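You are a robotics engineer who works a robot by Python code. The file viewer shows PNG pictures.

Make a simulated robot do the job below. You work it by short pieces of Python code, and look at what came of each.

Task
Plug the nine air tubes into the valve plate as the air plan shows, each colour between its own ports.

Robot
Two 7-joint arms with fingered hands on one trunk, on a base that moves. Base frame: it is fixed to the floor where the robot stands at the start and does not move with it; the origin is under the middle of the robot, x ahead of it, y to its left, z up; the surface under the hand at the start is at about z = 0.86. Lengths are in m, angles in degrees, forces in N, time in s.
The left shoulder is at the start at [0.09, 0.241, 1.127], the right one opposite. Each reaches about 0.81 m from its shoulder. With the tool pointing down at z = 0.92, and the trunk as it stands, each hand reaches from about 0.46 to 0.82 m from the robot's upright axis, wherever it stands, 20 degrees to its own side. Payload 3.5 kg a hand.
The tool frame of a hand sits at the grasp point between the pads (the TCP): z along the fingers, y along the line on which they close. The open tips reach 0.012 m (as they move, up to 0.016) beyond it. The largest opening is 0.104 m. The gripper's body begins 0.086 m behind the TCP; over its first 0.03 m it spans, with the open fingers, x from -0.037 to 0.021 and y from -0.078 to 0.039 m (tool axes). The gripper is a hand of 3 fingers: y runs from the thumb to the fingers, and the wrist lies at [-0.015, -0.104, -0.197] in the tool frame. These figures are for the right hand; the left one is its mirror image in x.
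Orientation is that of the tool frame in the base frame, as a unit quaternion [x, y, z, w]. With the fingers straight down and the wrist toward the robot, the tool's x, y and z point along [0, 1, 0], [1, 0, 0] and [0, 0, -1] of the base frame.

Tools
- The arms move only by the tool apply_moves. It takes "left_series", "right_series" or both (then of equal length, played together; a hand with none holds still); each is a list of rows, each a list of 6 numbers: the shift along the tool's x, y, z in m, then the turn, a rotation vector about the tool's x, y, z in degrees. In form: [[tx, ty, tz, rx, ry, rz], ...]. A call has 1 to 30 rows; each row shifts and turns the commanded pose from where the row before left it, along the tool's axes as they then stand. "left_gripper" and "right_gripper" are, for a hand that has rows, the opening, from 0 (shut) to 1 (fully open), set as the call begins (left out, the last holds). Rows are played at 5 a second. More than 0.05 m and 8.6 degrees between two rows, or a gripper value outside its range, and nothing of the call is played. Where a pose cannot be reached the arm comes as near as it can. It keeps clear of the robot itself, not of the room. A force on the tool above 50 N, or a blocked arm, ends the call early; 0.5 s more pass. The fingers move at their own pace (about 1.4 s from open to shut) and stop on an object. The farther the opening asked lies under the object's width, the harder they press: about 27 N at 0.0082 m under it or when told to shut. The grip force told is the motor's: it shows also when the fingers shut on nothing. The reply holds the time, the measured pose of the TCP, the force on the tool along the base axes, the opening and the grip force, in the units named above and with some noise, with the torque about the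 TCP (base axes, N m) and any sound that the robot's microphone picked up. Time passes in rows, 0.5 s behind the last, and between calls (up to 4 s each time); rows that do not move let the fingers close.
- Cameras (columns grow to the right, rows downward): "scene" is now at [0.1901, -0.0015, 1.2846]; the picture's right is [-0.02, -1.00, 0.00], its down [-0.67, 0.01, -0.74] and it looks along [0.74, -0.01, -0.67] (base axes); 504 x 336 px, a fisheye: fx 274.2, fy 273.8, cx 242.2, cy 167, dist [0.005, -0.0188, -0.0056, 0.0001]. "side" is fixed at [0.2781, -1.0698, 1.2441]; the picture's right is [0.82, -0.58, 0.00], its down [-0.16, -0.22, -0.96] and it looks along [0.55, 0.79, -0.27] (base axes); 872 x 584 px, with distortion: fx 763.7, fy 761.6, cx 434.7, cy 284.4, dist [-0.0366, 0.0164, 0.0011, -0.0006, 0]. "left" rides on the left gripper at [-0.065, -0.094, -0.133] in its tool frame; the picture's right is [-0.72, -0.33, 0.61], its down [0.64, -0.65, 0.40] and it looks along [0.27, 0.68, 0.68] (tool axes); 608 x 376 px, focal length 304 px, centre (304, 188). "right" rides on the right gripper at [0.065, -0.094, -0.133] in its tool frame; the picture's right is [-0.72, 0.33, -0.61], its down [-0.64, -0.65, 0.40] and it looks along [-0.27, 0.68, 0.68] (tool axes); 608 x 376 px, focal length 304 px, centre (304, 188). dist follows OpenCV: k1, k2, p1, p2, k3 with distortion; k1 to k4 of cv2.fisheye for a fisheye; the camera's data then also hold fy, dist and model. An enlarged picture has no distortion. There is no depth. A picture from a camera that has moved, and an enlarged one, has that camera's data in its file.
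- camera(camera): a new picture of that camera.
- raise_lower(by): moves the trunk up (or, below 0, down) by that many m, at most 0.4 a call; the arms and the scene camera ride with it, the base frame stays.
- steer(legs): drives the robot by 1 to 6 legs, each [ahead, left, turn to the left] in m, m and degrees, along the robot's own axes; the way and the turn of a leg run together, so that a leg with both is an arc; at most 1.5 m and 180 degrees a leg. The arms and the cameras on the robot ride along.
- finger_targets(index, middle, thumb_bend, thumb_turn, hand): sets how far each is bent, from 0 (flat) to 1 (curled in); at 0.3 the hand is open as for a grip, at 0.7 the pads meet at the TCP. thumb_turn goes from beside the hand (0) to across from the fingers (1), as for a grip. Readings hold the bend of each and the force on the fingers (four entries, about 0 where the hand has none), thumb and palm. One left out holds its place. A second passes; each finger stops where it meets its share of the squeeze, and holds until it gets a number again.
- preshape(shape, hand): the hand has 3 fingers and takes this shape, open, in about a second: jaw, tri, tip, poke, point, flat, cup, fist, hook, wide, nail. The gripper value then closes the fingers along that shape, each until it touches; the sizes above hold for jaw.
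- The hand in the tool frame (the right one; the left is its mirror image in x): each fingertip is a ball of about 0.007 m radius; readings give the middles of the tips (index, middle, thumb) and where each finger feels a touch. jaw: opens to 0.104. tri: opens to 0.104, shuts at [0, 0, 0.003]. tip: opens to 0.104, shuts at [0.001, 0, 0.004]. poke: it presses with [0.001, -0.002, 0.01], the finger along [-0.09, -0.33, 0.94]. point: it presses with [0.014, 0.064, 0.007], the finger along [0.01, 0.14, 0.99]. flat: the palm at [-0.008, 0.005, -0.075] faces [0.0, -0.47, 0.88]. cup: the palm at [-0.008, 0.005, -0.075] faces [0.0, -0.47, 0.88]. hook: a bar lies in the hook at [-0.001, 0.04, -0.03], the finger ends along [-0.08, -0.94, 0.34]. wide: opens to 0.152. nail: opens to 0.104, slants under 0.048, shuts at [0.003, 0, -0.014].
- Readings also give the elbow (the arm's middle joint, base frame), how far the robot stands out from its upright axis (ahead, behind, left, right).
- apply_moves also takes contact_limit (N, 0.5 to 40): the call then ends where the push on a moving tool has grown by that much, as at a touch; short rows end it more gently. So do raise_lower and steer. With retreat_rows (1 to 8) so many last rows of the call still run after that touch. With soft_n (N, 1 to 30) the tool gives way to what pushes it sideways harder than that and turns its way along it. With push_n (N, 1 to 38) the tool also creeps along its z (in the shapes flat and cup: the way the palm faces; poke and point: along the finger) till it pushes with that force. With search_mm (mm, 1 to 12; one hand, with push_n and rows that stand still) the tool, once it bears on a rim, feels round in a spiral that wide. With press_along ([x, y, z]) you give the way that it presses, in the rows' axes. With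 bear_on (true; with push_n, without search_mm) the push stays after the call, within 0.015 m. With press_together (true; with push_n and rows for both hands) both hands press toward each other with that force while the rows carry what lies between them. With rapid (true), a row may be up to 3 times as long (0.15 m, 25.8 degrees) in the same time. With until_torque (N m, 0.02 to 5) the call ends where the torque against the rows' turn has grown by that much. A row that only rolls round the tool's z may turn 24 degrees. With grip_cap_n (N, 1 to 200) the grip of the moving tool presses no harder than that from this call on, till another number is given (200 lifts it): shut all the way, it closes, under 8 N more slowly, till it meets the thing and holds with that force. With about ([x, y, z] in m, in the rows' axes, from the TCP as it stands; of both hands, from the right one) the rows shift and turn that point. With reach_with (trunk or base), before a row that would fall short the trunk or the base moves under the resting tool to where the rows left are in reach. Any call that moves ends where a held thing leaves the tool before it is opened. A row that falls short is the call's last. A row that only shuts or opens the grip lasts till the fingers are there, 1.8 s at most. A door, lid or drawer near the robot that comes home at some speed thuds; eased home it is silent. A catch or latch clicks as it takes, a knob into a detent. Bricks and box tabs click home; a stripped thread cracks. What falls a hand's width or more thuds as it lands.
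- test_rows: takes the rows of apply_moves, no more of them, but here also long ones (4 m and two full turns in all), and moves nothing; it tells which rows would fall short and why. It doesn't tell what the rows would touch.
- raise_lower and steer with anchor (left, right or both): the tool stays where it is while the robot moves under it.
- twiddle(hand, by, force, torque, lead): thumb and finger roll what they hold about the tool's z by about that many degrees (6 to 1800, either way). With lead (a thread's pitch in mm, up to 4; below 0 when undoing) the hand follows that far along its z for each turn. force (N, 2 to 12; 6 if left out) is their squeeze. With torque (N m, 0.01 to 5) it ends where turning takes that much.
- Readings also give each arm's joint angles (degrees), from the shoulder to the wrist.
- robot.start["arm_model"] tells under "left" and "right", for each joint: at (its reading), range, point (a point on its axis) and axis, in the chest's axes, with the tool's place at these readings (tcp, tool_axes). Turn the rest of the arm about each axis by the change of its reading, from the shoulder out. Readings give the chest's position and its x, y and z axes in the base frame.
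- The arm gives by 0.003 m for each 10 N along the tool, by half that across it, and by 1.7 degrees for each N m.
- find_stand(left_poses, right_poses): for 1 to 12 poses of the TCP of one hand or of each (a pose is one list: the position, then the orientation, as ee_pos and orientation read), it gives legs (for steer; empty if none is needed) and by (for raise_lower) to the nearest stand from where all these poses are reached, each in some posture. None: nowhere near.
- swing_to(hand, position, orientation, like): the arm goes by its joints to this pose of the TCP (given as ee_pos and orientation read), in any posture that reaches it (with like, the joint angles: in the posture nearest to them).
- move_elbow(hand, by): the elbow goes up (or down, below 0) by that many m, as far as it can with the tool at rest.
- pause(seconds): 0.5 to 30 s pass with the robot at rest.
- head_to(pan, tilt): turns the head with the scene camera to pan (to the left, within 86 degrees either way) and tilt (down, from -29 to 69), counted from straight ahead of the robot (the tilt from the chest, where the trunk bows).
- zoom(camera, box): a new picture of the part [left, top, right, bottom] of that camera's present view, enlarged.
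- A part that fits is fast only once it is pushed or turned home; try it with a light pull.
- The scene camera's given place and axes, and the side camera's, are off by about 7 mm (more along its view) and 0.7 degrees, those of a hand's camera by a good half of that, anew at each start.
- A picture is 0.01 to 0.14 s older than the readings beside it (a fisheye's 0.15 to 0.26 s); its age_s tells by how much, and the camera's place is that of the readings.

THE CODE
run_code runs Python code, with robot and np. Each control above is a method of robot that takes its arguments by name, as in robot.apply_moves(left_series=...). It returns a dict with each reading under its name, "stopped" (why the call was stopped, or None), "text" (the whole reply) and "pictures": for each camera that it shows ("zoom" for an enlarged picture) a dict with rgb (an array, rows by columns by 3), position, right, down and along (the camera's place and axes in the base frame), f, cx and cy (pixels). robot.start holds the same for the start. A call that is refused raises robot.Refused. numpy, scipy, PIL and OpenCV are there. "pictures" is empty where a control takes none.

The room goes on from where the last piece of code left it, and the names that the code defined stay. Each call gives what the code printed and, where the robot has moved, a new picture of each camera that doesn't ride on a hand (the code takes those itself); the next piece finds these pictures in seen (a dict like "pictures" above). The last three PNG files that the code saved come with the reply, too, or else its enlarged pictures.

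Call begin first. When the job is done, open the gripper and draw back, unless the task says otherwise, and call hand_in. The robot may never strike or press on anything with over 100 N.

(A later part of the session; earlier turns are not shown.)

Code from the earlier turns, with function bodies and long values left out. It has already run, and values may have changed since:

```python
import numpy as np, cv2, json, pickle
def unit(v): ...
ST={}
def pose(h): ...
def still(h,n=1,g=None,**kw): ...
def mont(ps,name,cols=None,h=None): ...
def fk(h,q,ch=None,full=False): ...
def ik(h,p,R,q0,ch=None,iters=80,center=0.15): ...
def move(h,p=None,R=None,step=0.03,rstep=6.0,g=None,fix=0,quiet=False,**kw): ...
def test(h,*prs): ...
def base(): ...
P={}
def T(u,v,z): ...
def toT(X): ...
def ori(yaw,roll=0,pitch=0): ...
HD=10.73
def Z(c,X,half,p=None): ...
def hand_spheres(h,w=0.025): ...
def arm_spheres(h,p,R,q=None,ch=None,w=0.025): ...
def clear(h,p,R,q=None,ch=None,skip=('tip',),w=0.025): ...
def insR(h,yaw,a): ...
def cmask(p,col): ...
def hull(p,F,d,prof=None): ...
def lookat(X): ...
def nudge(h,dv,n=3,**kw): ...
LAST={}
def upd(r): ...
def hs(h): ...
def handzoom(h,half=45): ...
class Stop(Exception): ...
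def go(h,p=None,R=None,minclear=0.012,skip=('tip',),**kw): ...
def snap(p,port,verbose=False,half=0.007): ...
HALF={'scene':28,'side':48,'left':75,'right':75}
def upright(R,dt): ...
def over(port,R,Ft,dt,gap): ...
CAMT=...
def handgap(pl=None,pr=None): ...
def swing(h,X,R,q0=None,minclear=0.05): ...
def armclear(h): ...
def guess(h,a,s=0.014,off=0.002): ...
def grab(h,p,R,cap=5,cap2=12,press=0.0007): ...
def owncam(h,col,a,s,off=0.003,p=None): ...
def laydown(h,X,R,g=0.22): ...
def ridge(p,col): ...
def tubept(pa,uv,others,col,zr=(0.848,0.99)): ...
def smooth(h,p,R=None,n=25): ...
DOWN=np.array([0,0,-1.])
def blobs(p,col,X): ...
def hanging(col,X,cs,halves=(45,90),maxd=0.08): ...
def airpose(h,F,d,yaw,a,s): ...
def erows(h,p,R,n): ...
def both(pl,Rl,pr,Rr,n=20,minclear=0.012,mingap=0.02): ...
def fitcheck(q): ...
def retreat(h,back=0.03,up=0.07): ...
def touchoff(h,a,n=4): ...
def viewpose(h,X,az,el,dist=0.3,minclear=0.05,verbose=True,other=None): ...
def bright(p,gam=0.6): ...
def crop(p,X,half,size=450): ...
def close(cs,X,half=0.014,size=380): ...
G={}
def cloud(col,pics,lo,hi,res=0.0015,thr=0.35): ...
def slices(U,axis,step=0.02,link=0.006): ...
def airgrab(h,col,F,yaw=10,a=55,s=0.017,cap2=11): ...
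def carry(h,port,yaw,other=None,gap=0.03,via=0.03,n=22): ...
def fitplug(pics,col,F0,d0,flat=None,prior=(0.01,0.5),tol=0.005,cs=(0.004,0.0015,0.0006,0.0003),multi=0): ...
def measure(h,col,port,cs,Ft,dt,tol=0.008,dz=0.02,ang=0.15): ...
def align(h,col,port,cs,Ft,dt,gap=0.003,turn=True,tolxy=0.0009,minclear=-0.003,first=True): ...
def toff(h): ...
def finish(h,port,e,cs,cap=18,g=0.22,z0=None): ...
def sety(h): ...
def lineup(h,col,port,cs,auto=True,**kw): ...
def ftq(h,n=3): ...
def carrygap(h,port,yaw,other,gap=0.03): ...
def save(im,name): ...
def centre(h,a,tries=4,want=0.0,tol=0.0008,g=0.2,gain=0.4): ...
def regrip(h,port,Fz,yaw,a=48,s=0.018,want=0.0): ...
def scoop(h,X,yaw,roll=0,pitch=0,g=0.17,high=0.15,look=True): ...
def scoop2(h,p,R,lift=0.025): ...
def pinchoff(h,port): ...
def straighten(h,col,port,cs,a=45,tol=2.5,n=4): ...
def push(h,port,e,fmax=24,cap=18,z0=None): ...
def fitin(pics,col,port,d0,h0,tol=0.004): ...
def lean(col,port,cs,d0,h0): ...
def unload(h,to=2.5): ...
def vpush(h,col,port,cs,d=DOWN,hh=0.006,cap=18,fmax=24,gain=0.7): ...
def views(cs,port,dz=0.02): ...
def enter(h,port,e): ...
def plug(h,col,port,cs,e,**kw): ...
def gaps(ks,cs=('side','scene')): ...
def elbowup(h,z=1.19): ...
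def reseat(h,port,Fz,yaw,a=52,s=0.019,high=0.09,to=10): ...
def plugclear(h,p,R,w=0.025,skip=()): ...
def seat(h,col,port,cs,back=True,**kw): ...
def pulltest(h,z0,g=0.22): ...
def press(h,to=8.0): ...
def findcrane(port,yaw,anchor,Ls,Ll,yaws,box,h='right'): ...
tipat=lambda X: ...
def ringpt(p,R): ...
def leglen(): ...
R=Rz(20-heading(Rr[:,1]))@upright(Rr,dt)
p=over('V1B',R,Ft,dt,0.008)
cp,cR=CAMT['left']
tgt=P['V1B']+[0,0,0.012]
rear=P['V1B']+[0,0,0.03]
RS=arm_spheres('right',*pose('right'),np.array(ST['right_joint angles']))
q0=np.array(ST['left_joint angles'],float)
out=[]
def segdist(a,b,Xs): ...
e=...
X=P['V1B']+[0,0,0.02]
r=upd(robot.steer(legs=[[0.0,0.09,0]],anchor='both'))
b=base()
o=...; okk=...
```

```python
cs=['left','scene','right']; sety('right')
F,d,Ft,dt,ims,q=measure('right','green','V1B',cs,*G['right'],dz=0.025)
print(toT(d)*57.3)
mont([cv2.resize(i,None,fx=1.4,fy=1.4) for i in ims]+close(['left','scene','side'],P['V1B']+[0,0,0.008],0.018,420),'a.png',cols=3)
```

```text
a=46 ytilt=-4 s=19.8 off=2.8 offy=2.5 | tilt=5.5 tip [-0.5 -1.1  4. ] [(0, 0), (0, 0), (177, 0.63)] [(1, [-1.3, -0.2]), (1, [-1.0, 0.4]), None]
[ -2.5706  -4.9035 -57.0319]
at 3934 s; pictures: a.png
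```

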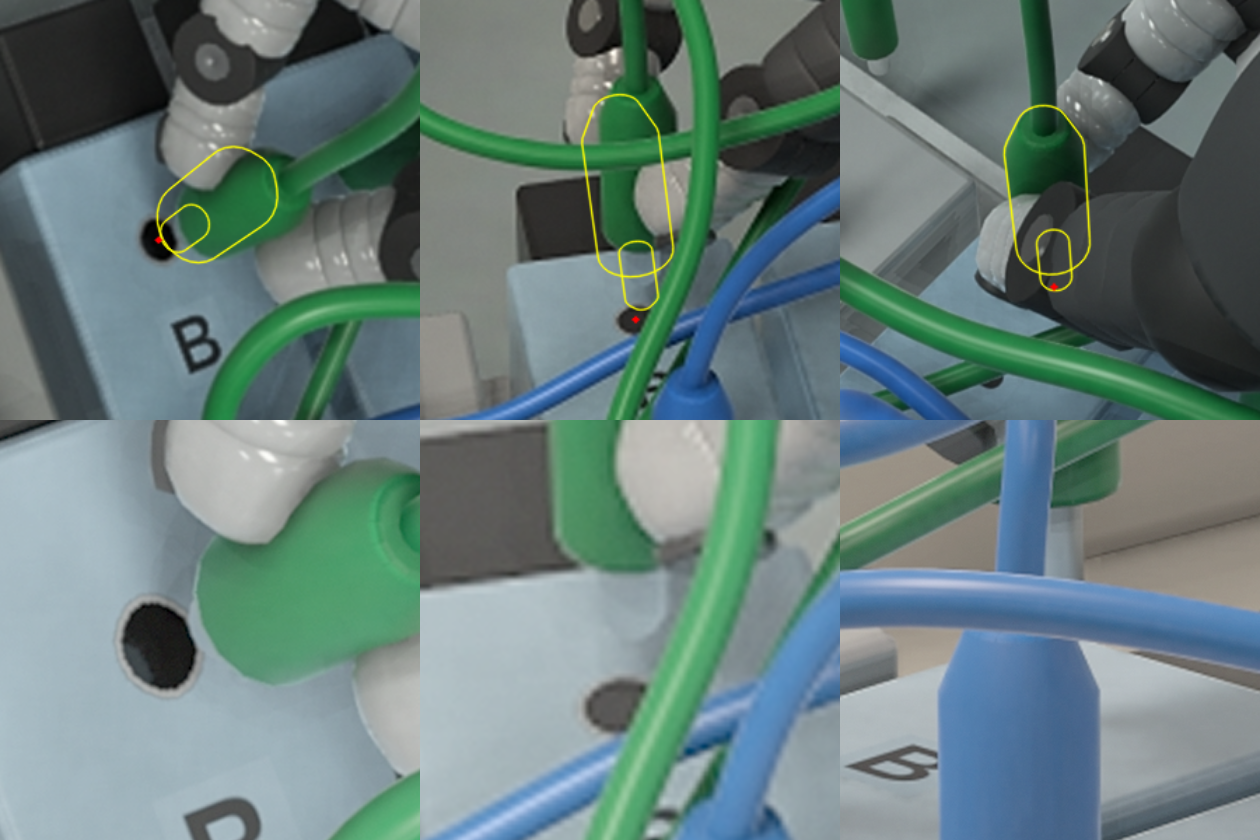

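```python
src='''
def edgepts(p,col,F,d,tol=0.005):
    X=F-d*0.015
    m=cmask(p,col).astype(np.uint8); sc=p['f']/((X-p['position'])@p['along'])
    kc=max(3,int(0.001*sc)|1); m=cv2.morphologyEx(m,cv2.MORPH_CLOSE,np.ones((kc,kc),np.uint8))
    H=hull(p,F,d); roi=np.zeros_like(m); cv2.fillConvexPoly(roi,np.round(H-0.5).astype(np.int32),1)
    kr=int(2*tol*sc)|1; roi=cv2.dilate(roi,cv2.getStructuringElement(cv2.MORPH_ELLIPSE,(kr,kr)))
    k=max(3,int(0.0062*sc)|1); ker=cv2.getStructuringElement(cv2.MORPH_ELLIPSE,(k,k)); k2=max(3,int(0.003*sc)|1)
    o=cv2.morphologyEx(m*roi,cv2.MORPH_OPEN,ker); o=cv2.dilate(o,cv2.getStructuringElement(cv2.MORPH_ELLIPSE,(k2,k2)))
    cs,_=cv2.findContours(m,cv2.RETR_LIST,cv2.CHAIN_APPROX_NONE)
    if not cs: return np.zeros((0,2)),sc
    pts=np.vstack([c[:,0] for c in cs]); pts=pts[(o*roi)[pts[:,1],pts[:,0]]>0]
    Hh,Ww=m.shape; pts=pts[(pts[:,0]>0)&(pts[:,1]>0)&(pts[:,0]<Ww-1)&(pts[:,1]<Hh-1)]
    if len(pts)>260: pts=pts[np.linspace(0,len(pts)-1,260).astype(int)]
    return pts+0.5,sc
'''
edgepts_old=edgepts; open('lib41.py','w').write(src); exec(src,globals()); edgepts_new=edgepts
F,d,Ft,dt,ims,q=measure('right','green','V1B',cs,*G['right'],dz=0.025,tol=0.004)
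print(toT(d)*57.3)
mont([cv2.resize(i,None,fx=1.6,fy=1.6) for i in ims],'a.png',cols=3)
```

```text
a=49 ytilt=2 s=13.9 off=1.5 offy=-0.0 | tilt=2.0 tip [-0.3 -0.8 10.1] [(130, 0.75), (169, 0.62), (171, 0.34)] [(1, [-1.3, -0.2]), (1, [-0.9, 0.4]), None]
[  1.8556  -0.7188 -57.2654]
at 3937 s; pictures: a.png
```

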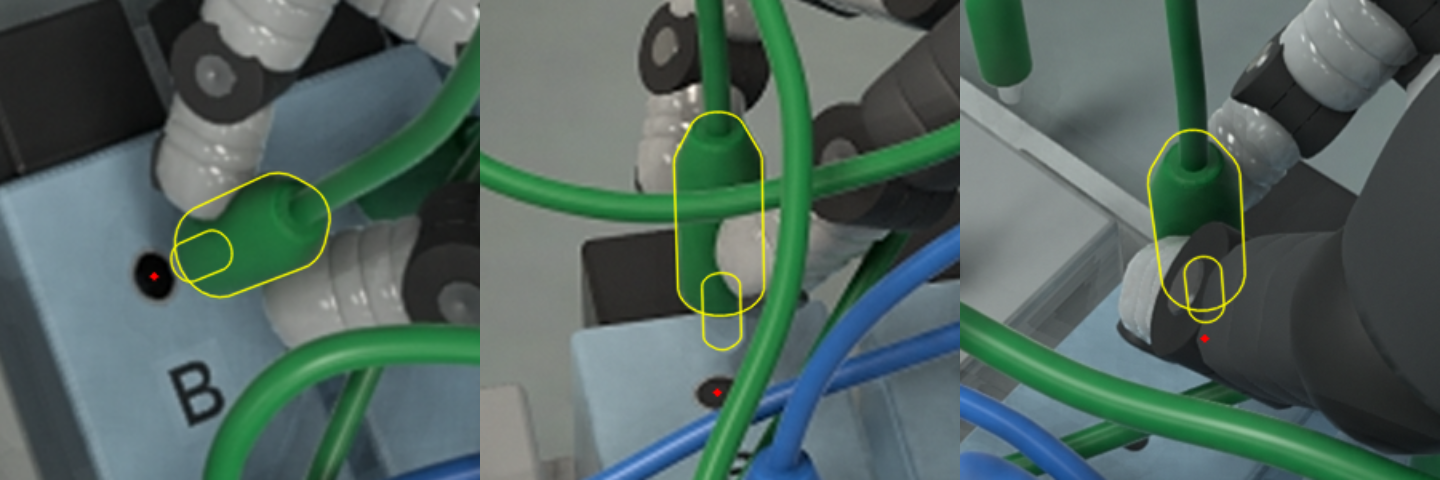

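```python
cs=['left','scene']; G['right']=(Ft,dt)
Ft,dt,e,ims=align('right','green','V1B',cs,Ft,dt,turn=False); print(toT(e)*1000)
nudge('right',[e[0]*0.8,e[1]*0.8,min(0,e[2]+0.002)],6)
F,d,Ft,dt,ims,q=measure('right','green','V1B',cs,Ft,dt,tol=0.004,ang=0.02); G['right']=(Ft,dt); G['e']=P['V1B']-(F+d*0.011)
mont(ims+close(cs,P['V1B']+[0,0,0.003],0.011,300),'a.png',h=400); print(hs('right'))
```

```text
a=51 ytilt=2 s=13.4 off=-0.7 offy=0.4 | tilt=2.5 tip [-0.3 -0.6  3.7] [(127, 0.58), (184, 0.36)] [(1, [-1.2, -0.1]), (1, [-2.5, 0.9])]
Traceback (most recent call last):
  File "code293", line 2, in <module>
    Ft,dt,e,ims=align('right','green','V1B',cs,Ft,dt,turn=False); print(toT(e)*1000)
                ~~~~~^^^^^^^^^^^^^^^^^^^^^^^^^^^^^^^^^^^^^^^^^^^
Stop: poor fit
at 3940 s; pictures: scene, side, a.png
```

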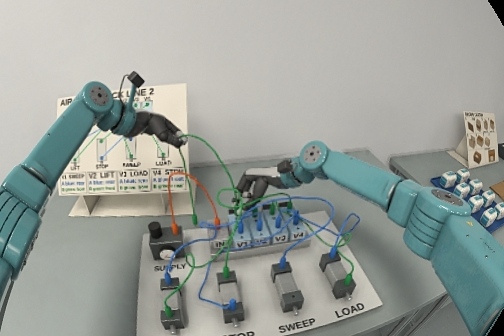

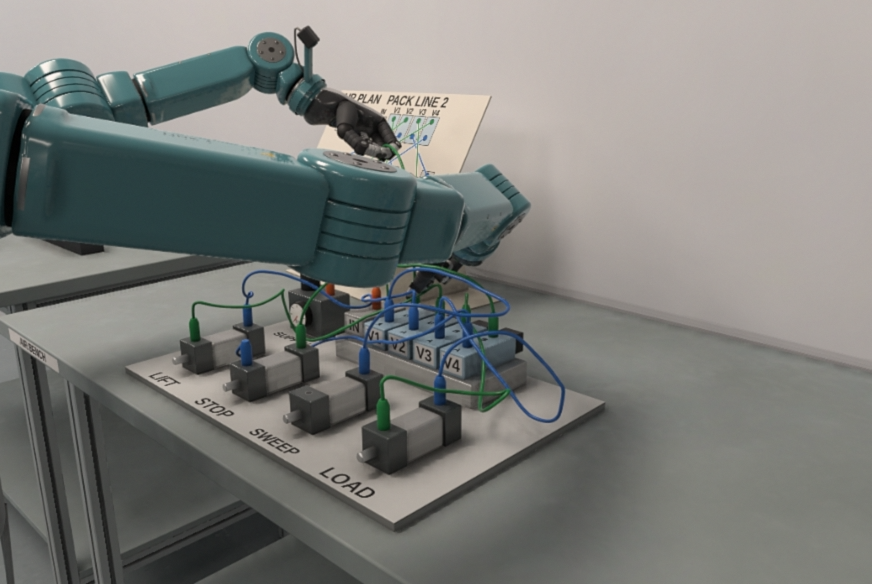

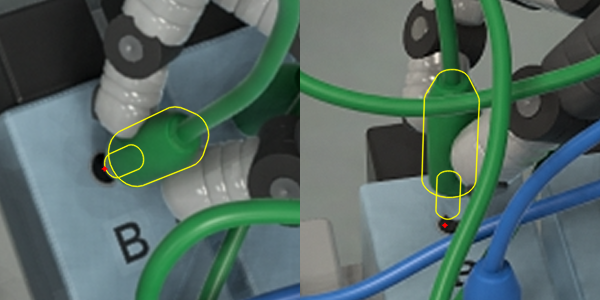

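```python
p1,R1=pose('right'); nudge('right',[0,0,0.006],3)
r=upd(robot.steer(legs=[[0.0,0.05,0]],anchor='both')); print(r['stopped']); b=base(); print(toT([b[0],b[1],0]),b[2]-HD)
go('right',p1+[0,0,0.003],R1,fix=1,quiet=True,minclear=0.003); lookat(X); sety('right')
F,d,Ft,dt,ims,q=measure('right','green','V1B',cs,*G['right'],dz=0.025,tol=0.004)
print(toT(d)*57.3)
mont([cv2.resize(i,None,fx=1.4,fy=1.4) for i in ims]+close(['left','scene'],P['V1B']+[0,0,0.005],0.014,420),'a.png')
```

```text
None
[ 0.0929 -0.2708  0.    ] 0.7699999999999996
a=48 ytilt=2 s=13.4 off=-0.1 offy=-0.7 | tilt=2.1 tip [-1.5 -2.7  6.9] [(129, 0.74), (189, 0.59)] [(1, [-1.3, -0.2]), (1, [-0.5, 0.7])]
[  1.8459  -1.0753 -57.2602]
at 3950 s; pictures: scene, side, a.png
```

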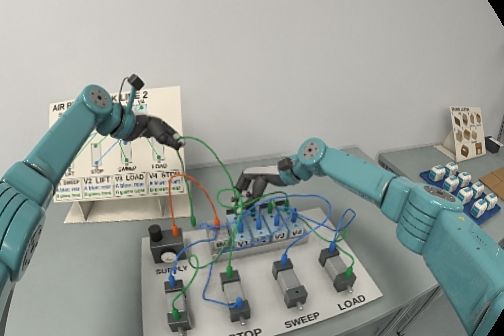

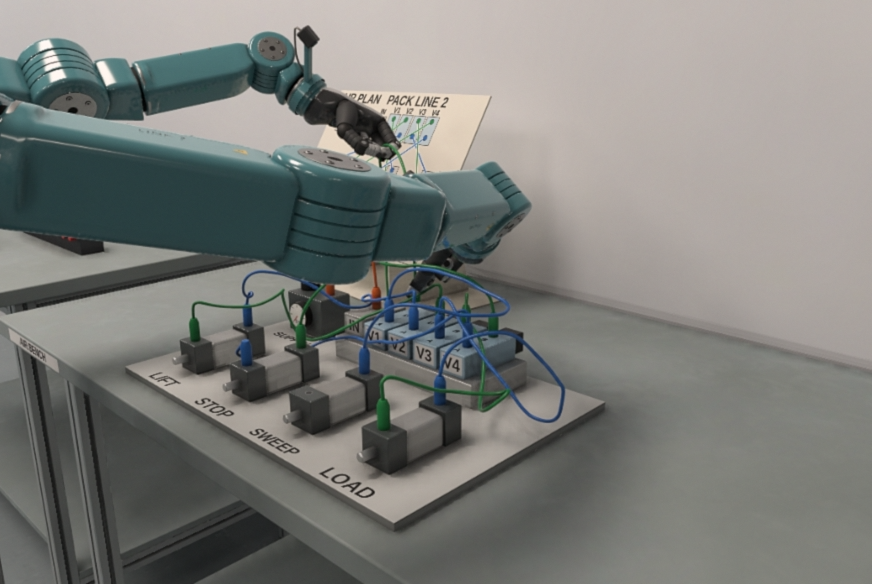

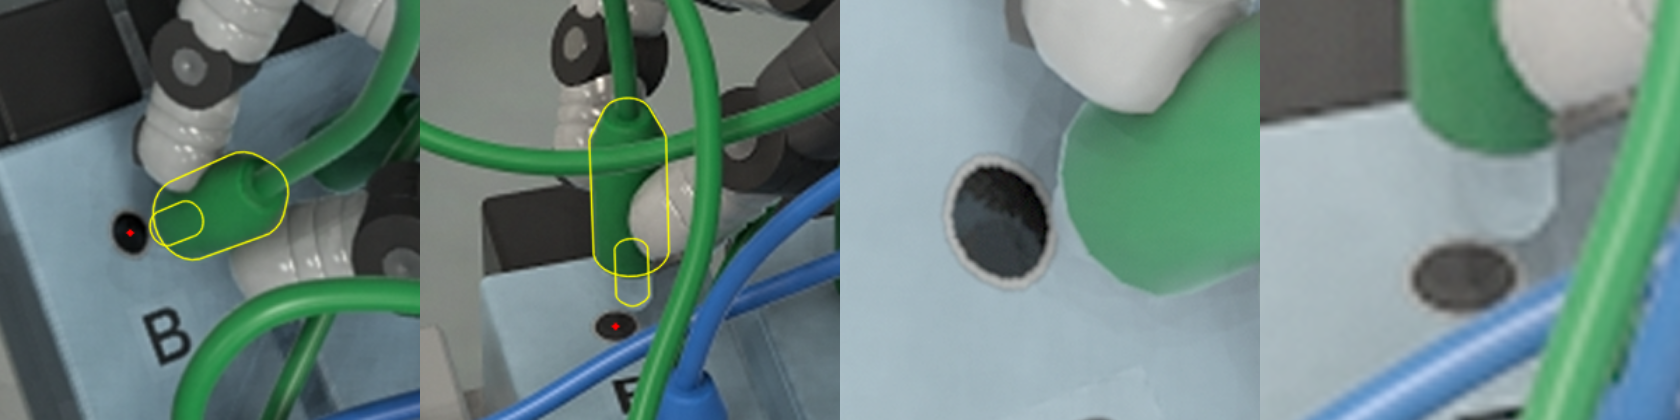

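```python
G['right']=(Ft,dt); e=P['V1B']-(F+d*0.011); nudge('right',[e[0]*0.9,e[1]*0.9,-0.002],4)
Ft,dt,e,ims=align('right','green','V1B',cs,Ft,dt,turn=False,first=False,tolxy=0.0007); print(toT(e)*1000)
nudge('right',[e[0]*0.8,e[1]*0.8,min(0,e[2]+0.002)],6)
F,d,Ft,dt,ims,q=measure('right','green','V1B',cs,Ft,dt,tol=0.004,ang=0.02); G['right']=(Ft,dt); G['e']=P['V1B']-(F+d*0.011)
mont(ims+close(cs,P['V1B']+[0,0,0.003],0.011,300),'a.png',h=400); print(hs('right'))
```

```text
a=48 ytilt=2 s=13.7 off=0.4 offy=0.1 | tilt=2.2 tip [-0.7 -0.5  5.2] [(126, 0.72), (193, 0.59)] [(1, [-1.3, -0.0]), (1, [-0.5, 0.9])]
a=48 ytilt=2 s=12.8 off=0.5 offy=0.4 | tilt=2.1 tip [0.  0.1 4.7] [(126, 0.66), (191, 0.58)] [(1, [-1.8, 0.1]), (1, [-0.6, 1.0])]
[-0.0383 -0.1072 -4.7353]
a=50 ytilt=2 s=12.9 off=0.2 offy=-0.3 | tilt=1.4 tip [0.3 0.6 1.2] [(126, 0.48), (190, 0.51)] [None, (0, [-0.6, 1.0])]
t=3960.1 w=0.0081 ff=7.9 F=[-0.12, -0.06, -0.07] ffs=[7.8, 0.0, 7.9] tips=[0.0008, 0.0109, 0.0042],[0.0002, -0.0118, 0.003] touch=[[0.0005, 0.0058, 0.0031], None, [0.0001, -0.0057, 0.0025]]
at 3963 s; pictures: scene, side, a.png
```

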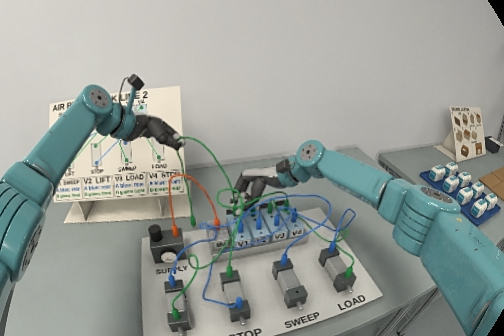

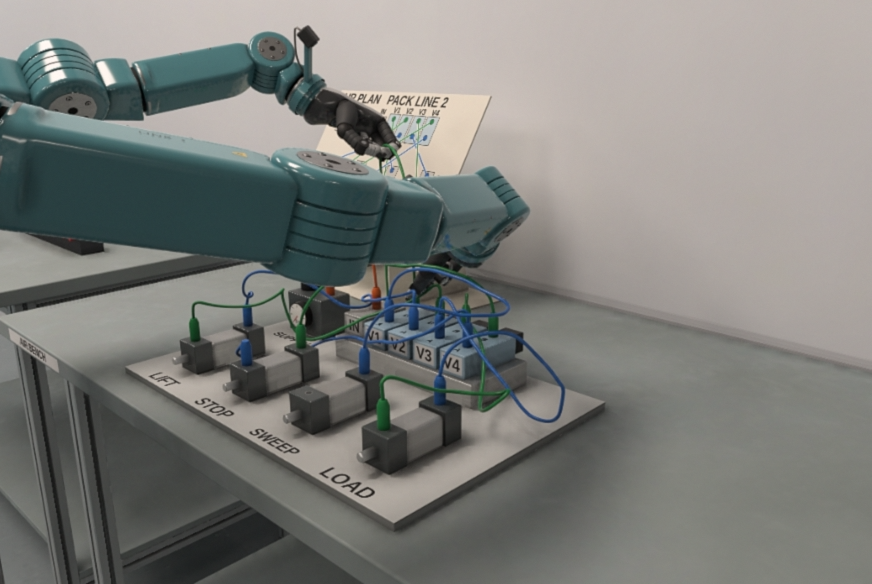

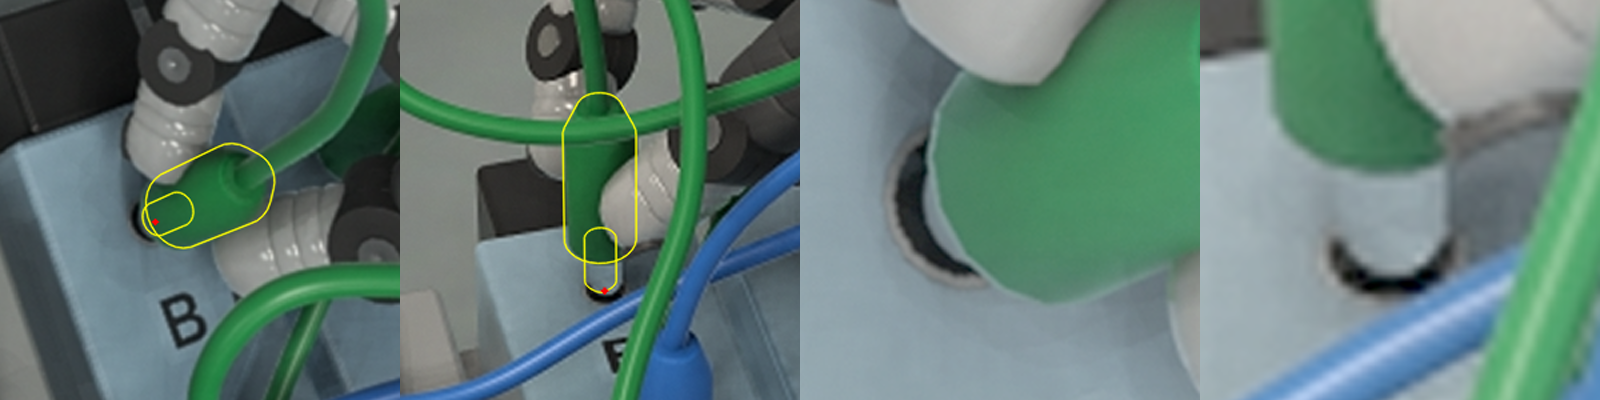

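```python
src='''
FIX={}
def views(cs,port,dz=0.02):
    out=[]
    for c in cs:
        p=Z(c,P[port]+[0,0,dz],HALF[c])
        if (c,port) in FIX:
            k=FIX[(c,port)]; sc=p['f']/((P[port]-p['position'])@p['along']); q=dict(p); q['cx']+=k[0]*sc/1000; q['cy']+=k[1]*sc/1000; q['snap']=(0,k); out.append(q)
        else: out+=views_old([c],port,dz)
    return out
'''
if 'views_old' not in globals(): views_old=views
open('lib42.py','w').write(src); exec(src,globals())
FIX[('left','V1B')]=[-1.35,-0.1]; FIX[('scene','V1B')]=[-0.55,0.85]
try: dep=enter('right','V1B',np.array([0,0,-0.0017]))
except Stop as ex: print(ex)
d,hh,q=lean('green','V1B',cs,DOWN,0.008); print(toT(d)*57.3,hh,q)
mont(G['ims']+close(cs,P['V1B']+[0,0,0.003],0.011,300),'a.png',h=400); print(hs('right'))
```

```text
enter [-0.1  0.1  0. ] -1.9:0.1(0.0,-0.0) -1.6:0.3(0.2,0.2) 0.3:1.0(0.4,-0.4) 0.8:2.2(0.3,0.1) 0.8:3.2(0.4,-0.2) 1.2:3.6(0.1,-0.1)
[  2.4796  -1.1998 -57.2337] 0.011228188706182937 [0.65, 0.45]
t=3973.6 w=0.0083 ff=9.8 F=[-0.03, -0.09, 3.65] ffs=[10.9, 0.0, 10.9] tips=[0.0008, 0.0109, 0.0042],[0.0003, -0.0111, 0.0038] touch=[[0.0011, 0.0066, 0.0044], None, [0.0007, -0.0061, 0.004]]
at 3975 s; pictures: scene, side, a.png
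```

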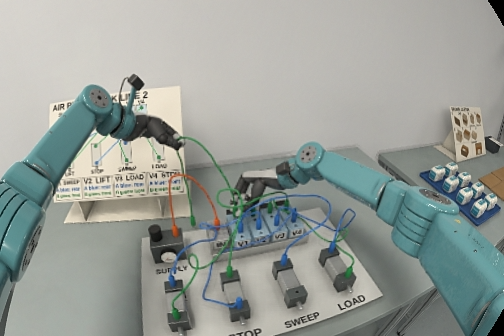

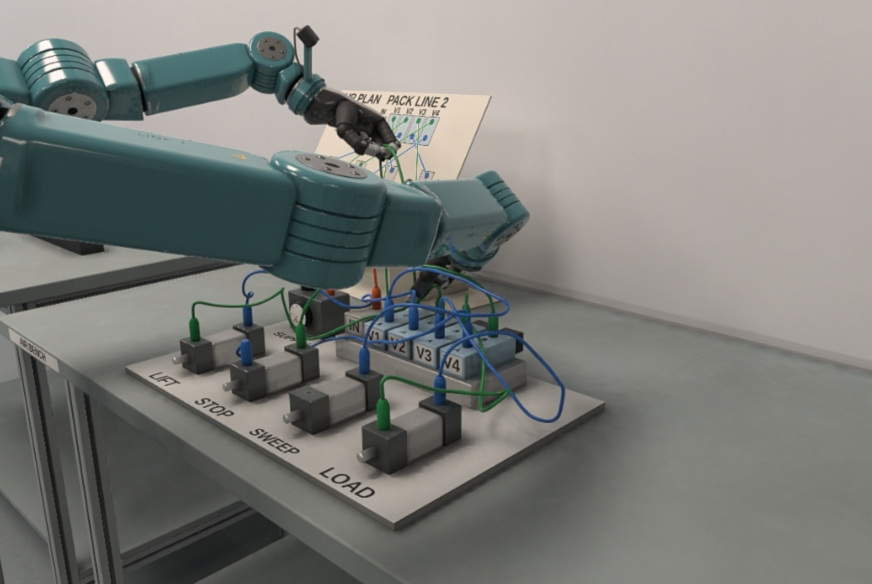

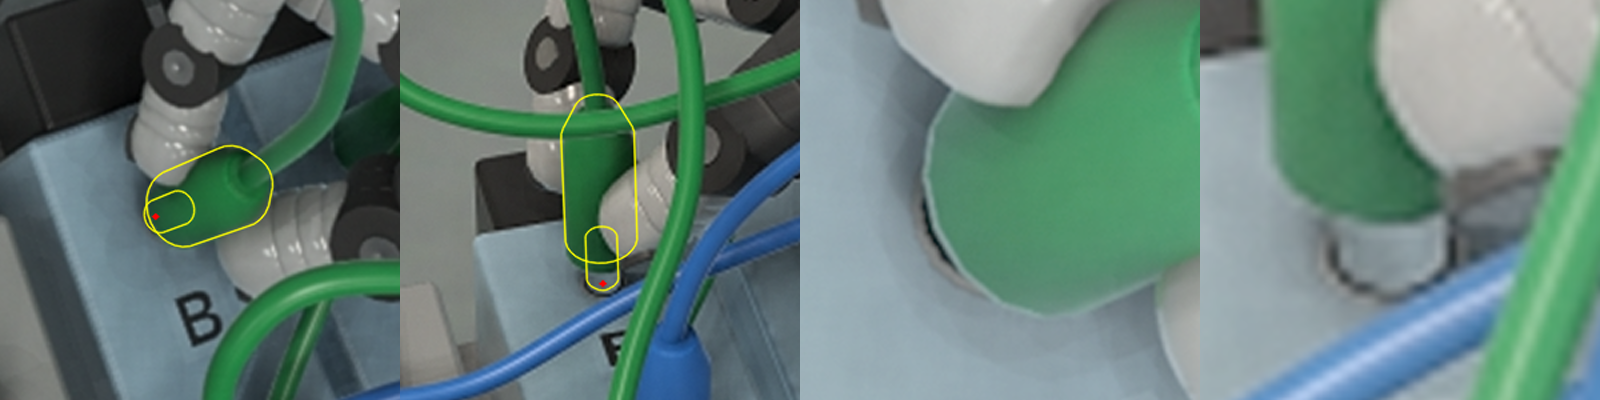

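```python
seat('right','green','V1B',cs,back=False,hh=0.008,fmax=19); print(hs('right'))
```

```text
vpush h11.1(2,-1)>4.6(0.1,0.2)[-1] h10.7(2,-2)>4.4(-0.4,0.2)[-1] h9.4(1,-0)>6.1(-0.5,-0.2)[1] h9.0(-0,-1)>6.8(-0.1,-0.0)[-1] h8.8(0,-1)>9.2(-0.9,-1.0)[1] h7.5(-3,-1)>8.4(0.1,-0.3)[1] h7.7(-3,-1)>9.0(1.1,-0.0)[-1] h7.3(-2,-1)>10.5(1.7,0.3)[-1] h6.8(-1,-0)>12.5(2.1,0.4)[-1] h6.8(-0,-0)>10.3(2.5,0.5)[-0] SNAP
pull 11.6:6.2 11.5:4.0 11.3:2.6 11.1:1.1 11.1:-0.0 9.8:-0.2 8.2:-2.7 HOLDS
press 0.0 0.0 1.5 5.4 6.9 8.6 9.9 10.1 10.6 11.4 13.9
t=4027.2 w=0.0226 ff=0.0 F=[0.21, 0.38, 1.23] ffs=[0.0, 0.0, 0.0] tips=[0.0003, 0.0179, 0.0039],[0.0004, -0.0197, 0.002] touch=None
at 4028 s; pictures: scene, side, a.png
```

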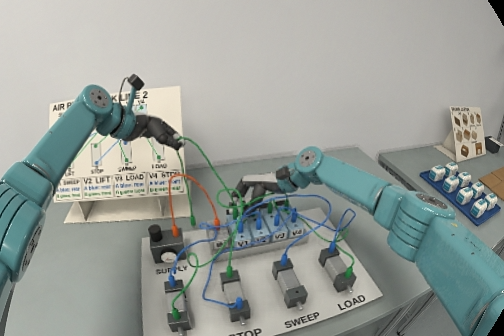

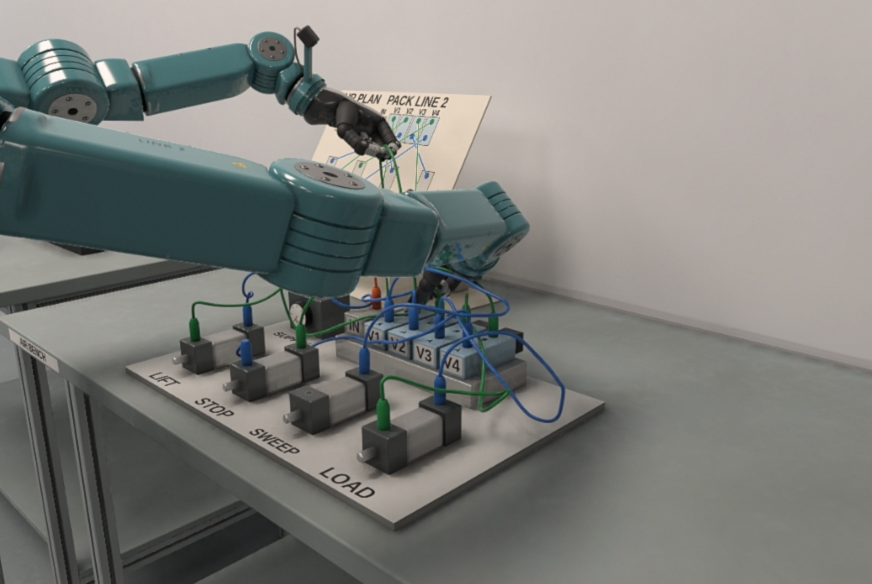

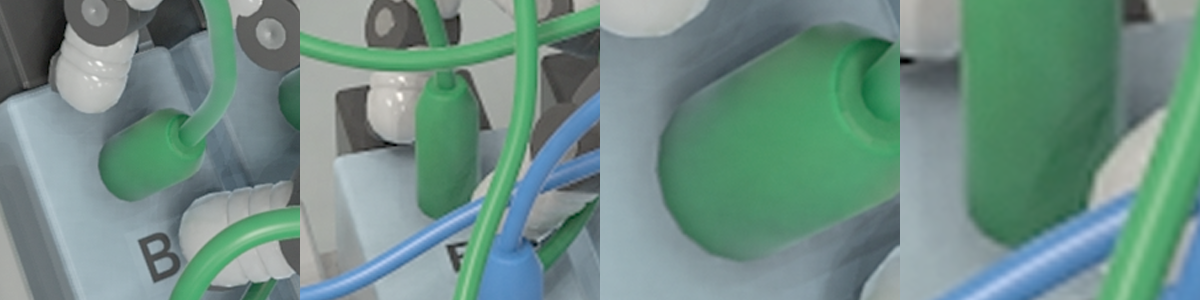

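```python
p0,R0=pose('right')
for w in (T(0.003,-0.009,0.022),T(0.012,-0.028,0.05),T(0.025,-0.05,0.09),T(0.02,-0.12,0.19)):
    q_=p0+w-T(0,0,0); print(clear('right',q_,R0),plugclear('right',q_,R0),test('right',(q_,R0)).split('\n')[0][:50])
    r=move('right',q_,R0,step=0.008,contact_limit=4,quiet=True)
    if r['stopped']: print(r['stopped']); break
X=T(0.74,-0.38,0.99); lookat(X)
mont([Z('scene',X,55),Z('side',X,130)],'a.png',h=560)
```

```text
(0.0383, 'thumb', 'valves') (0.0087, 'tip', 'V1B') every row is in reach
(0.0663, 'thumb', 'valves') (0.0241, 'tip', 'V2B') every row is in reach
(0.1063, 'thumb', 'valves') (0.0626, 'tip', 'V2B') every row is in reach
(0.2063, 'thumb', 'valves') (0.1619, 'tip', 'V4B') right hand would fall short: row 2 (row 2: the arm
at 4041 s; pictures: scene, side, a.png
```

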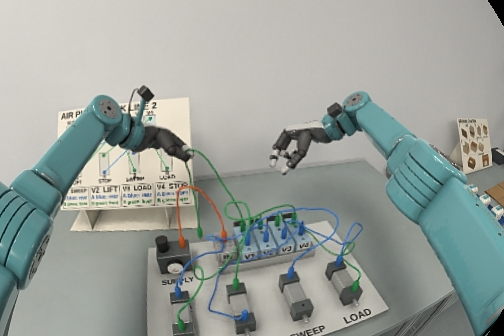

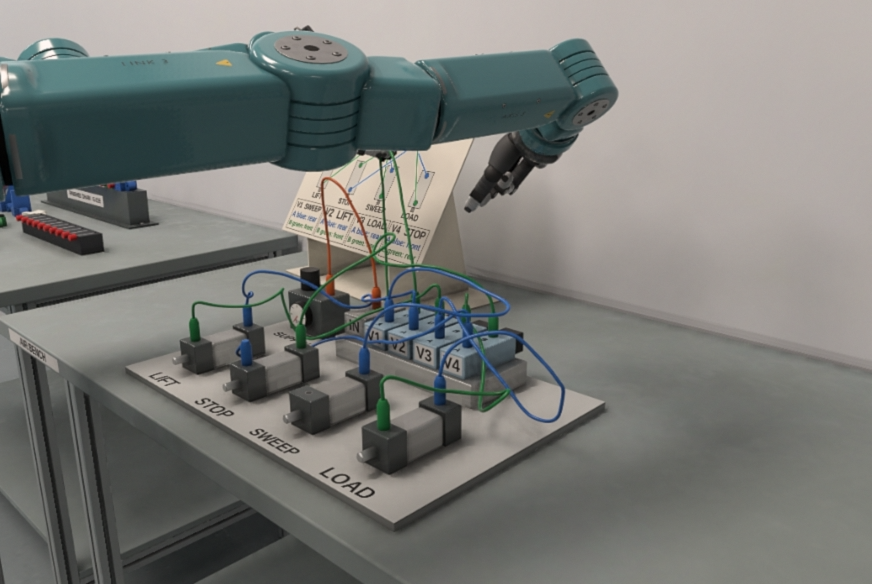

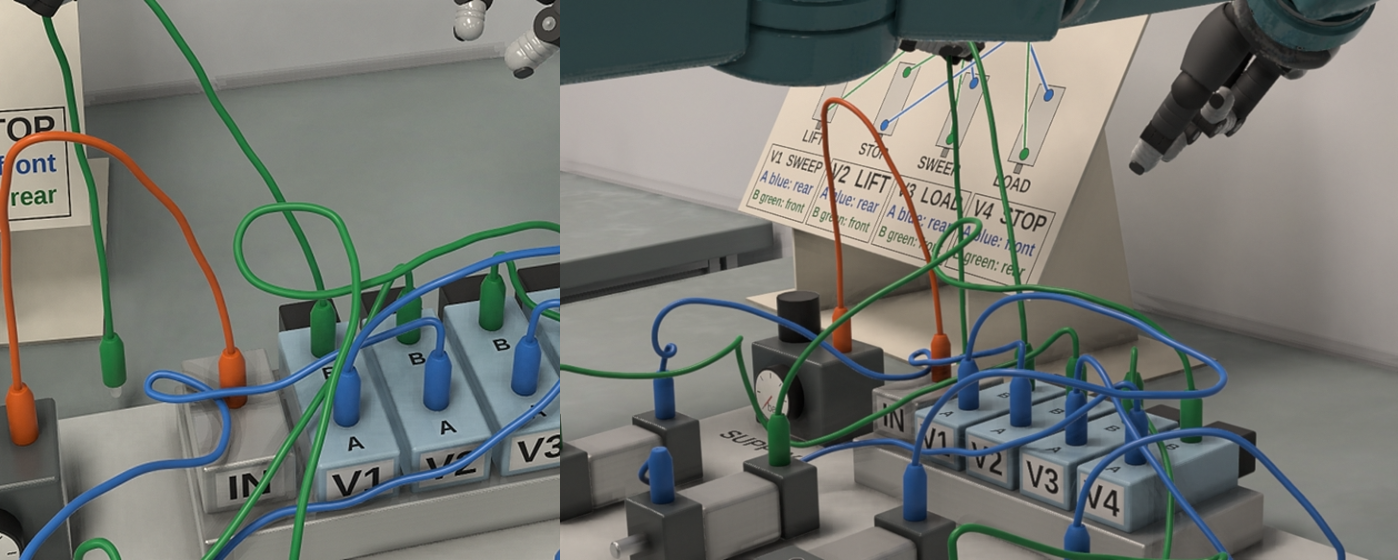

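```python
go('right',T(0.62,-0.62,1.22),insR('right',15,50),g=0.33,quiet=True)
pl,Rl=pose('left'); Rl=ori(10,-45,10)
smooth('left',T(0.79,-0.30,1.105),Rl,n=10)
tgt=T(0.79,-0.178,1.10); print(np.linalg.norm(ringpt(*pose('left'))-rear),np.linalg.norm(ringpt(tgt,Rl)-rear),clear('left',tgt,Rl),test('left',(tgt,Rl)).split('\n')[0][:50])
p0=pose('left')[0]; log=[]
for i in range(1,21):
    w=p0+(tgt-p0)*i/20; r=nudge('left',w-pose('left')[0],2); f=np.array(LAST['left_mean force']); log.append('%.3f:%.1f'%(np.linalg.norm(ringpt(*pose('left'))-rear),np.linalg.norm(f)))
    if np.linalg.norm(f)>5: break
print(' '.join(log))
X=T(0.78,-0.28,1.02); lookat(X); mont([Z('scene',X,65),handzoom('left',70)],'a.png',h=500)
```

```text
0.2133610389958494 0.2955157081928343 (0.0858, 'mid', 'board2') every row is in reach
0.216:0.2 0.220:0.4 0.223:0.5 0.227:1.2 0.231:1.3 0.235:1.6 0.239:2.0 0.241:2.5 0.246:4.2 0.249:6.3
at 4059 s; pictures: scene, side, a.png
```

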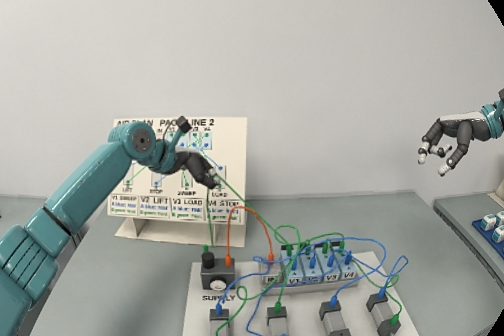

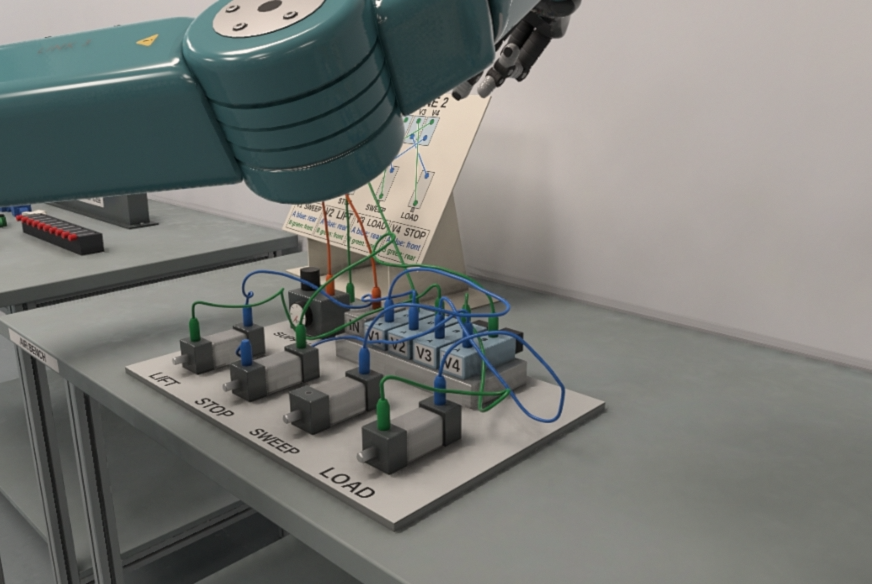

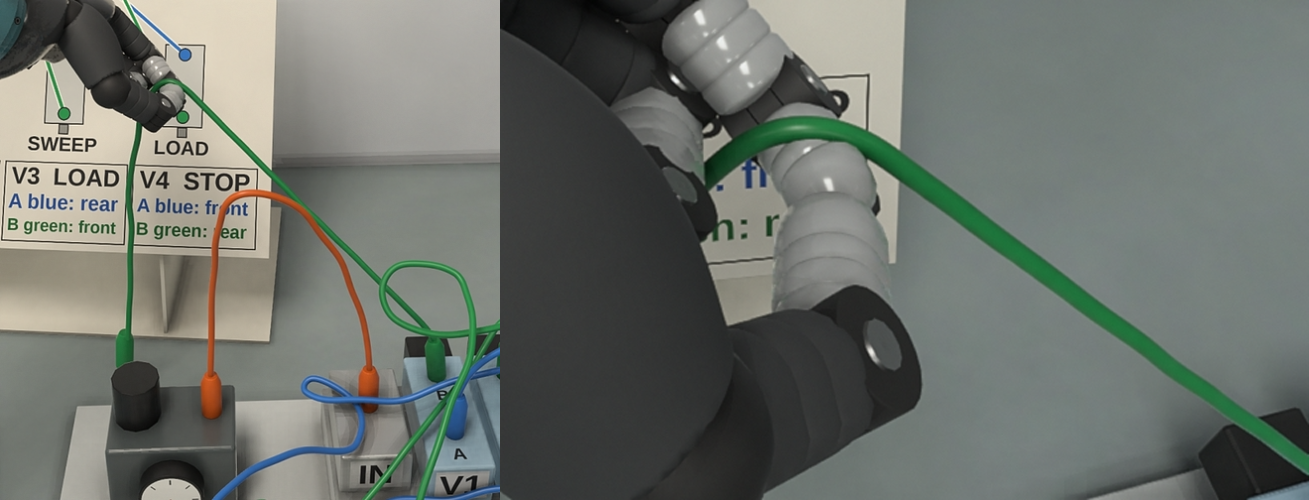

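```python
pl,Rl=pose('left'); Xr=ringpt(pl,Rl); Xr=Xr+unit(rear-Xr)*0.02
move('left',pl+unit(rear-Xr)*0.02,Rl,step=0.005,quiet=True)
Rl=ori(32,-35,-18); Xr=T(0.79,-0.275,1.135); pn=Xr-Rl@np.array([-0.003,0,-0.024]); print(np.linalg.norm(Xr-rear),clear('left',pn,Rl))
smooth('left',pn,Rl,n=22); still('left',3); print(LAST['left_mean force']); im=[handzoom('left',70)]
def slide(tgt,n,lim=4.5):
    p0=pose('left')[0]; log=[]
    for i in range(1,n+1):
        w=p0+(tgt-p0)*i/n; r=nudge('left',w-pose('left')[0],2); f=np.array(LAST['left_mean force']); log.append('%.3f:%.1f'%(np.linalg.norm(ringpt(*pose('left'))-rear),np.linalg.norm(f)))
        if np.linalg.norm(f)>lim: break
    print(' '.join(log))
slide(pn+T(0,0.105,-0.005)-T(0,0,0),20)
X=T(0.78,-0.28,1.02); lookat(X); mont(im+[handzoom('left',70),Z('scene',X,65)],'a.png',h=450)
```

```text
0.22709497598821887 (0.1075, 'fing', 'board2')
[0.11, -0.15, -0.06]
0.229:0.7 0.232:0.8 0.235:1.7 0.239:2.0 0.241:2.6 0.244:3.6 0.249:4.9
at 4076 s; pictures: scene, side, a.png
```

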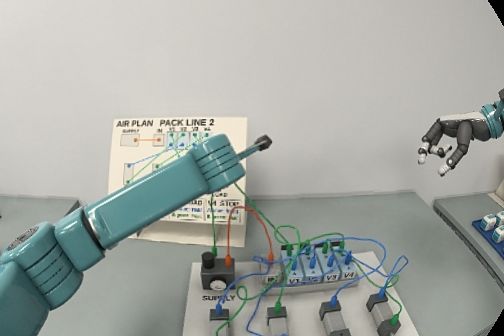

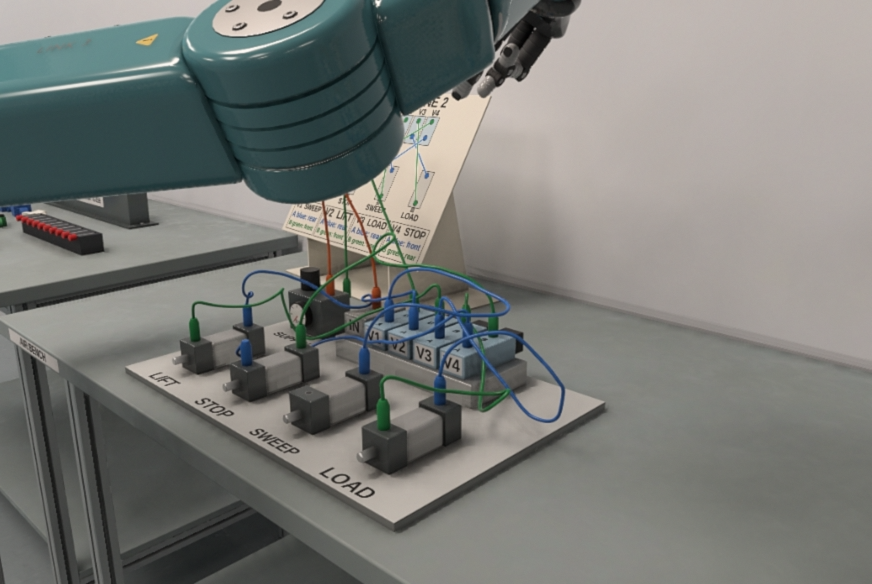

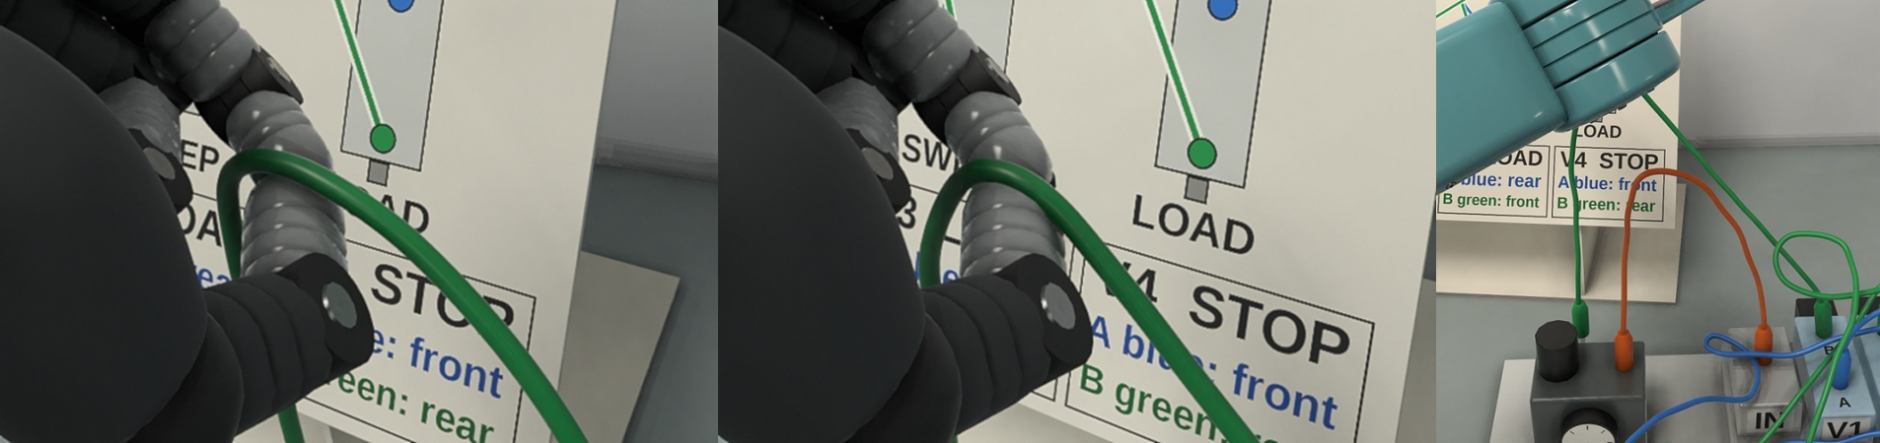

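```python
pl,Rl=pose('left'); move('left',pl+unit(rear-ringpt(pl,Rl))*0.02,Rl,step=0.005,quiet=True)
def ringpose(u,v,z,R): return T(u,v,z)-R@np.array([-0.003,0,-0.024]),R
for oo in ((15,-35,-10),(20,-25,-5),(10,-45,0)):
    Rn=ori(*oo)
    for w in ((0.80,-0.22,1.08),(0.80,-0.185,1.02),(0.80,-0.17,1.0),(0.795,-0.11,1.0)):
        o=ringpose(*w,Rn); q,e,m=ik('left',*o,np.array(ST['left_joint angles'],float),iters=40)
        print(oo,w,round(np.linalg.norm(T(*w)-rear),3),clear('left',*o,q,skip=()),plugclear('left',*o),round(e,3),toT(fk('left',q,None,True)[2][3]))
```

```text
(15, -35, -10) (0.8, -0.22, 1.08) 0.229 (0.0601, 'tip', 'board1') (0.1101, 'tip', 'SUP') 0.0 [0.4462 0.0324 1.1356]
(15, -35, -10) (0.8, -0.185, 1.02) 0.233 (0.0297, 'tip', 'board0') (0.077, 'tip', 'SUP') 0.0 [0.431  0.0574 1.1051]
(15, -35, -10) (0.8, -0.17, 1.0) 0.243 (0.0264, 'fing', 'board0') (0.0781, 'tip', 'SUP') 0.0 [0.4248 0.0662 1.0962]
(15, -35, -10) (0.795, -0.11, 1.0) 0.3 (0.0312, 'fing', 'board0') (0.1248, 'tip', 'SUP') 0.0 [0.4071 0.1088 1.0988]
(20, -25, -5) (0.8, -0.22, 1.08) 0.229 (0.0613, 'tip', 'board1') (0.1084, 'tip', 'SUP') 0.0 [0.4557 0.0042 1.1652]
(20, -25, -5) (0.8, -0.185, 1.02) 0.233 (0.0312, 'tip', 'board0') (0.0767, 'tip', 'SUP') 0.0 [0.4445 0.0318 1.1279]
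(20, -25, -5) (0.8, -0.17, 1.0) 0.243 (0.0265, 'fing', 'board0') (0.0786, 'tip', 'SUP') 0.0 [0.4393 0.0419 1.1174]
(20, -25, -5) (0.795, -0.11, 1.0) 0.3 (0.0314, 'fing', 'board0') (0.1267, 'tip', 'SUP') 0.0 [0.4237 0.0873 1.1161]
(10, -45, 0) (0.8, -0.22, 1.08) 0.229 (0.0614, 'mid', 'board1') (0.1116, 'tip', 'SUP') 0.0 [0.4434 0.0451 1.136 ]
(10, -45, 0) (0.8, -0.185, 1.02) 0.233 (0.0314, 'mid', 'board0') (0.0748, 'tip', 'SUP') 0.0 [0.4298 0.0662 1.1098]
(10, -45, 0) (0.8, -0.17, 1.0) 0.243 (0.0211, 'mid', 'board0') (0.0744, 'tip', 'SUP') 0.0 [0.4251 0.0739 1.1042]
(10, -45, 0) (0.795, -0.11, 1.0) 0.3 (0.0259, 'mid', 'board0') (0.1216, 'tip', 'SUP') 0.0 [0.4095 0.1112 1.1085]
at 4080 s; pictures: scene, side
```

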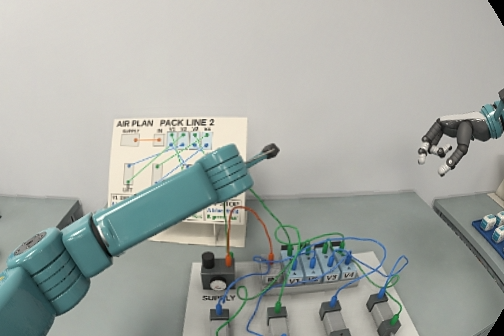

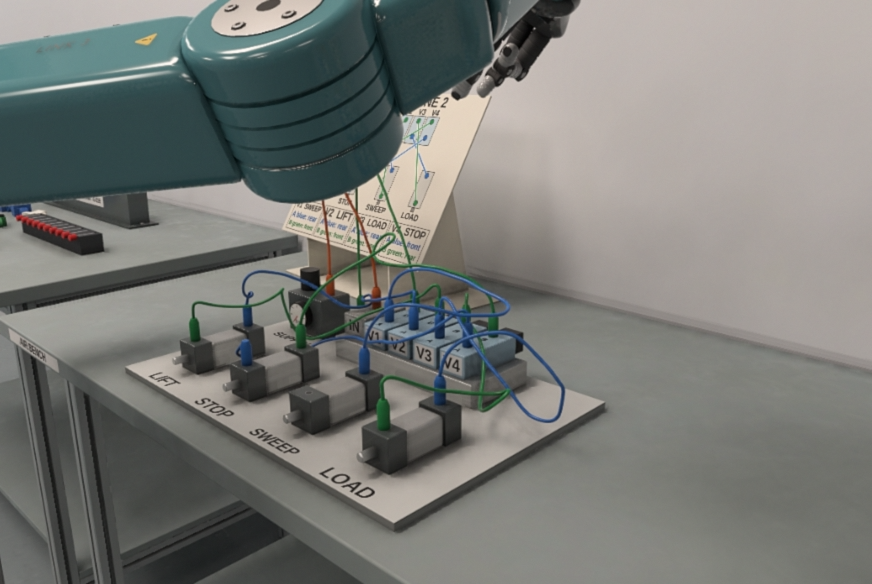

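```python
Rl=ori(15,-38,-8)
smooth('left',*ringpose(0.792,-0.225,1.09,Rl),n=16)
smooth('left',*ringpose(0.792,-0.188,1.025,Rl),n=18); still('left',3); print(LAST['left_mean force'])
X=T(0.79,-0.2,0.96); im=[handzoom('left',90),Z('side',X,90)]
slide(ringpose(0.79,-0.112,1.025,Rl)[0],16)
mont(im+[handzoom('left',90),Z('side',X,90)],'a.png',cols=2,h=400)
```

```text
[0.09, -0.16, -0.27]
0.235:0.4 0.238:0.4 0.245:0.9 0.247:1.5 0.251:2.4 0.255:4.2 0.260:5.4
at 4097 s; pictures: scene, side, a.png
```

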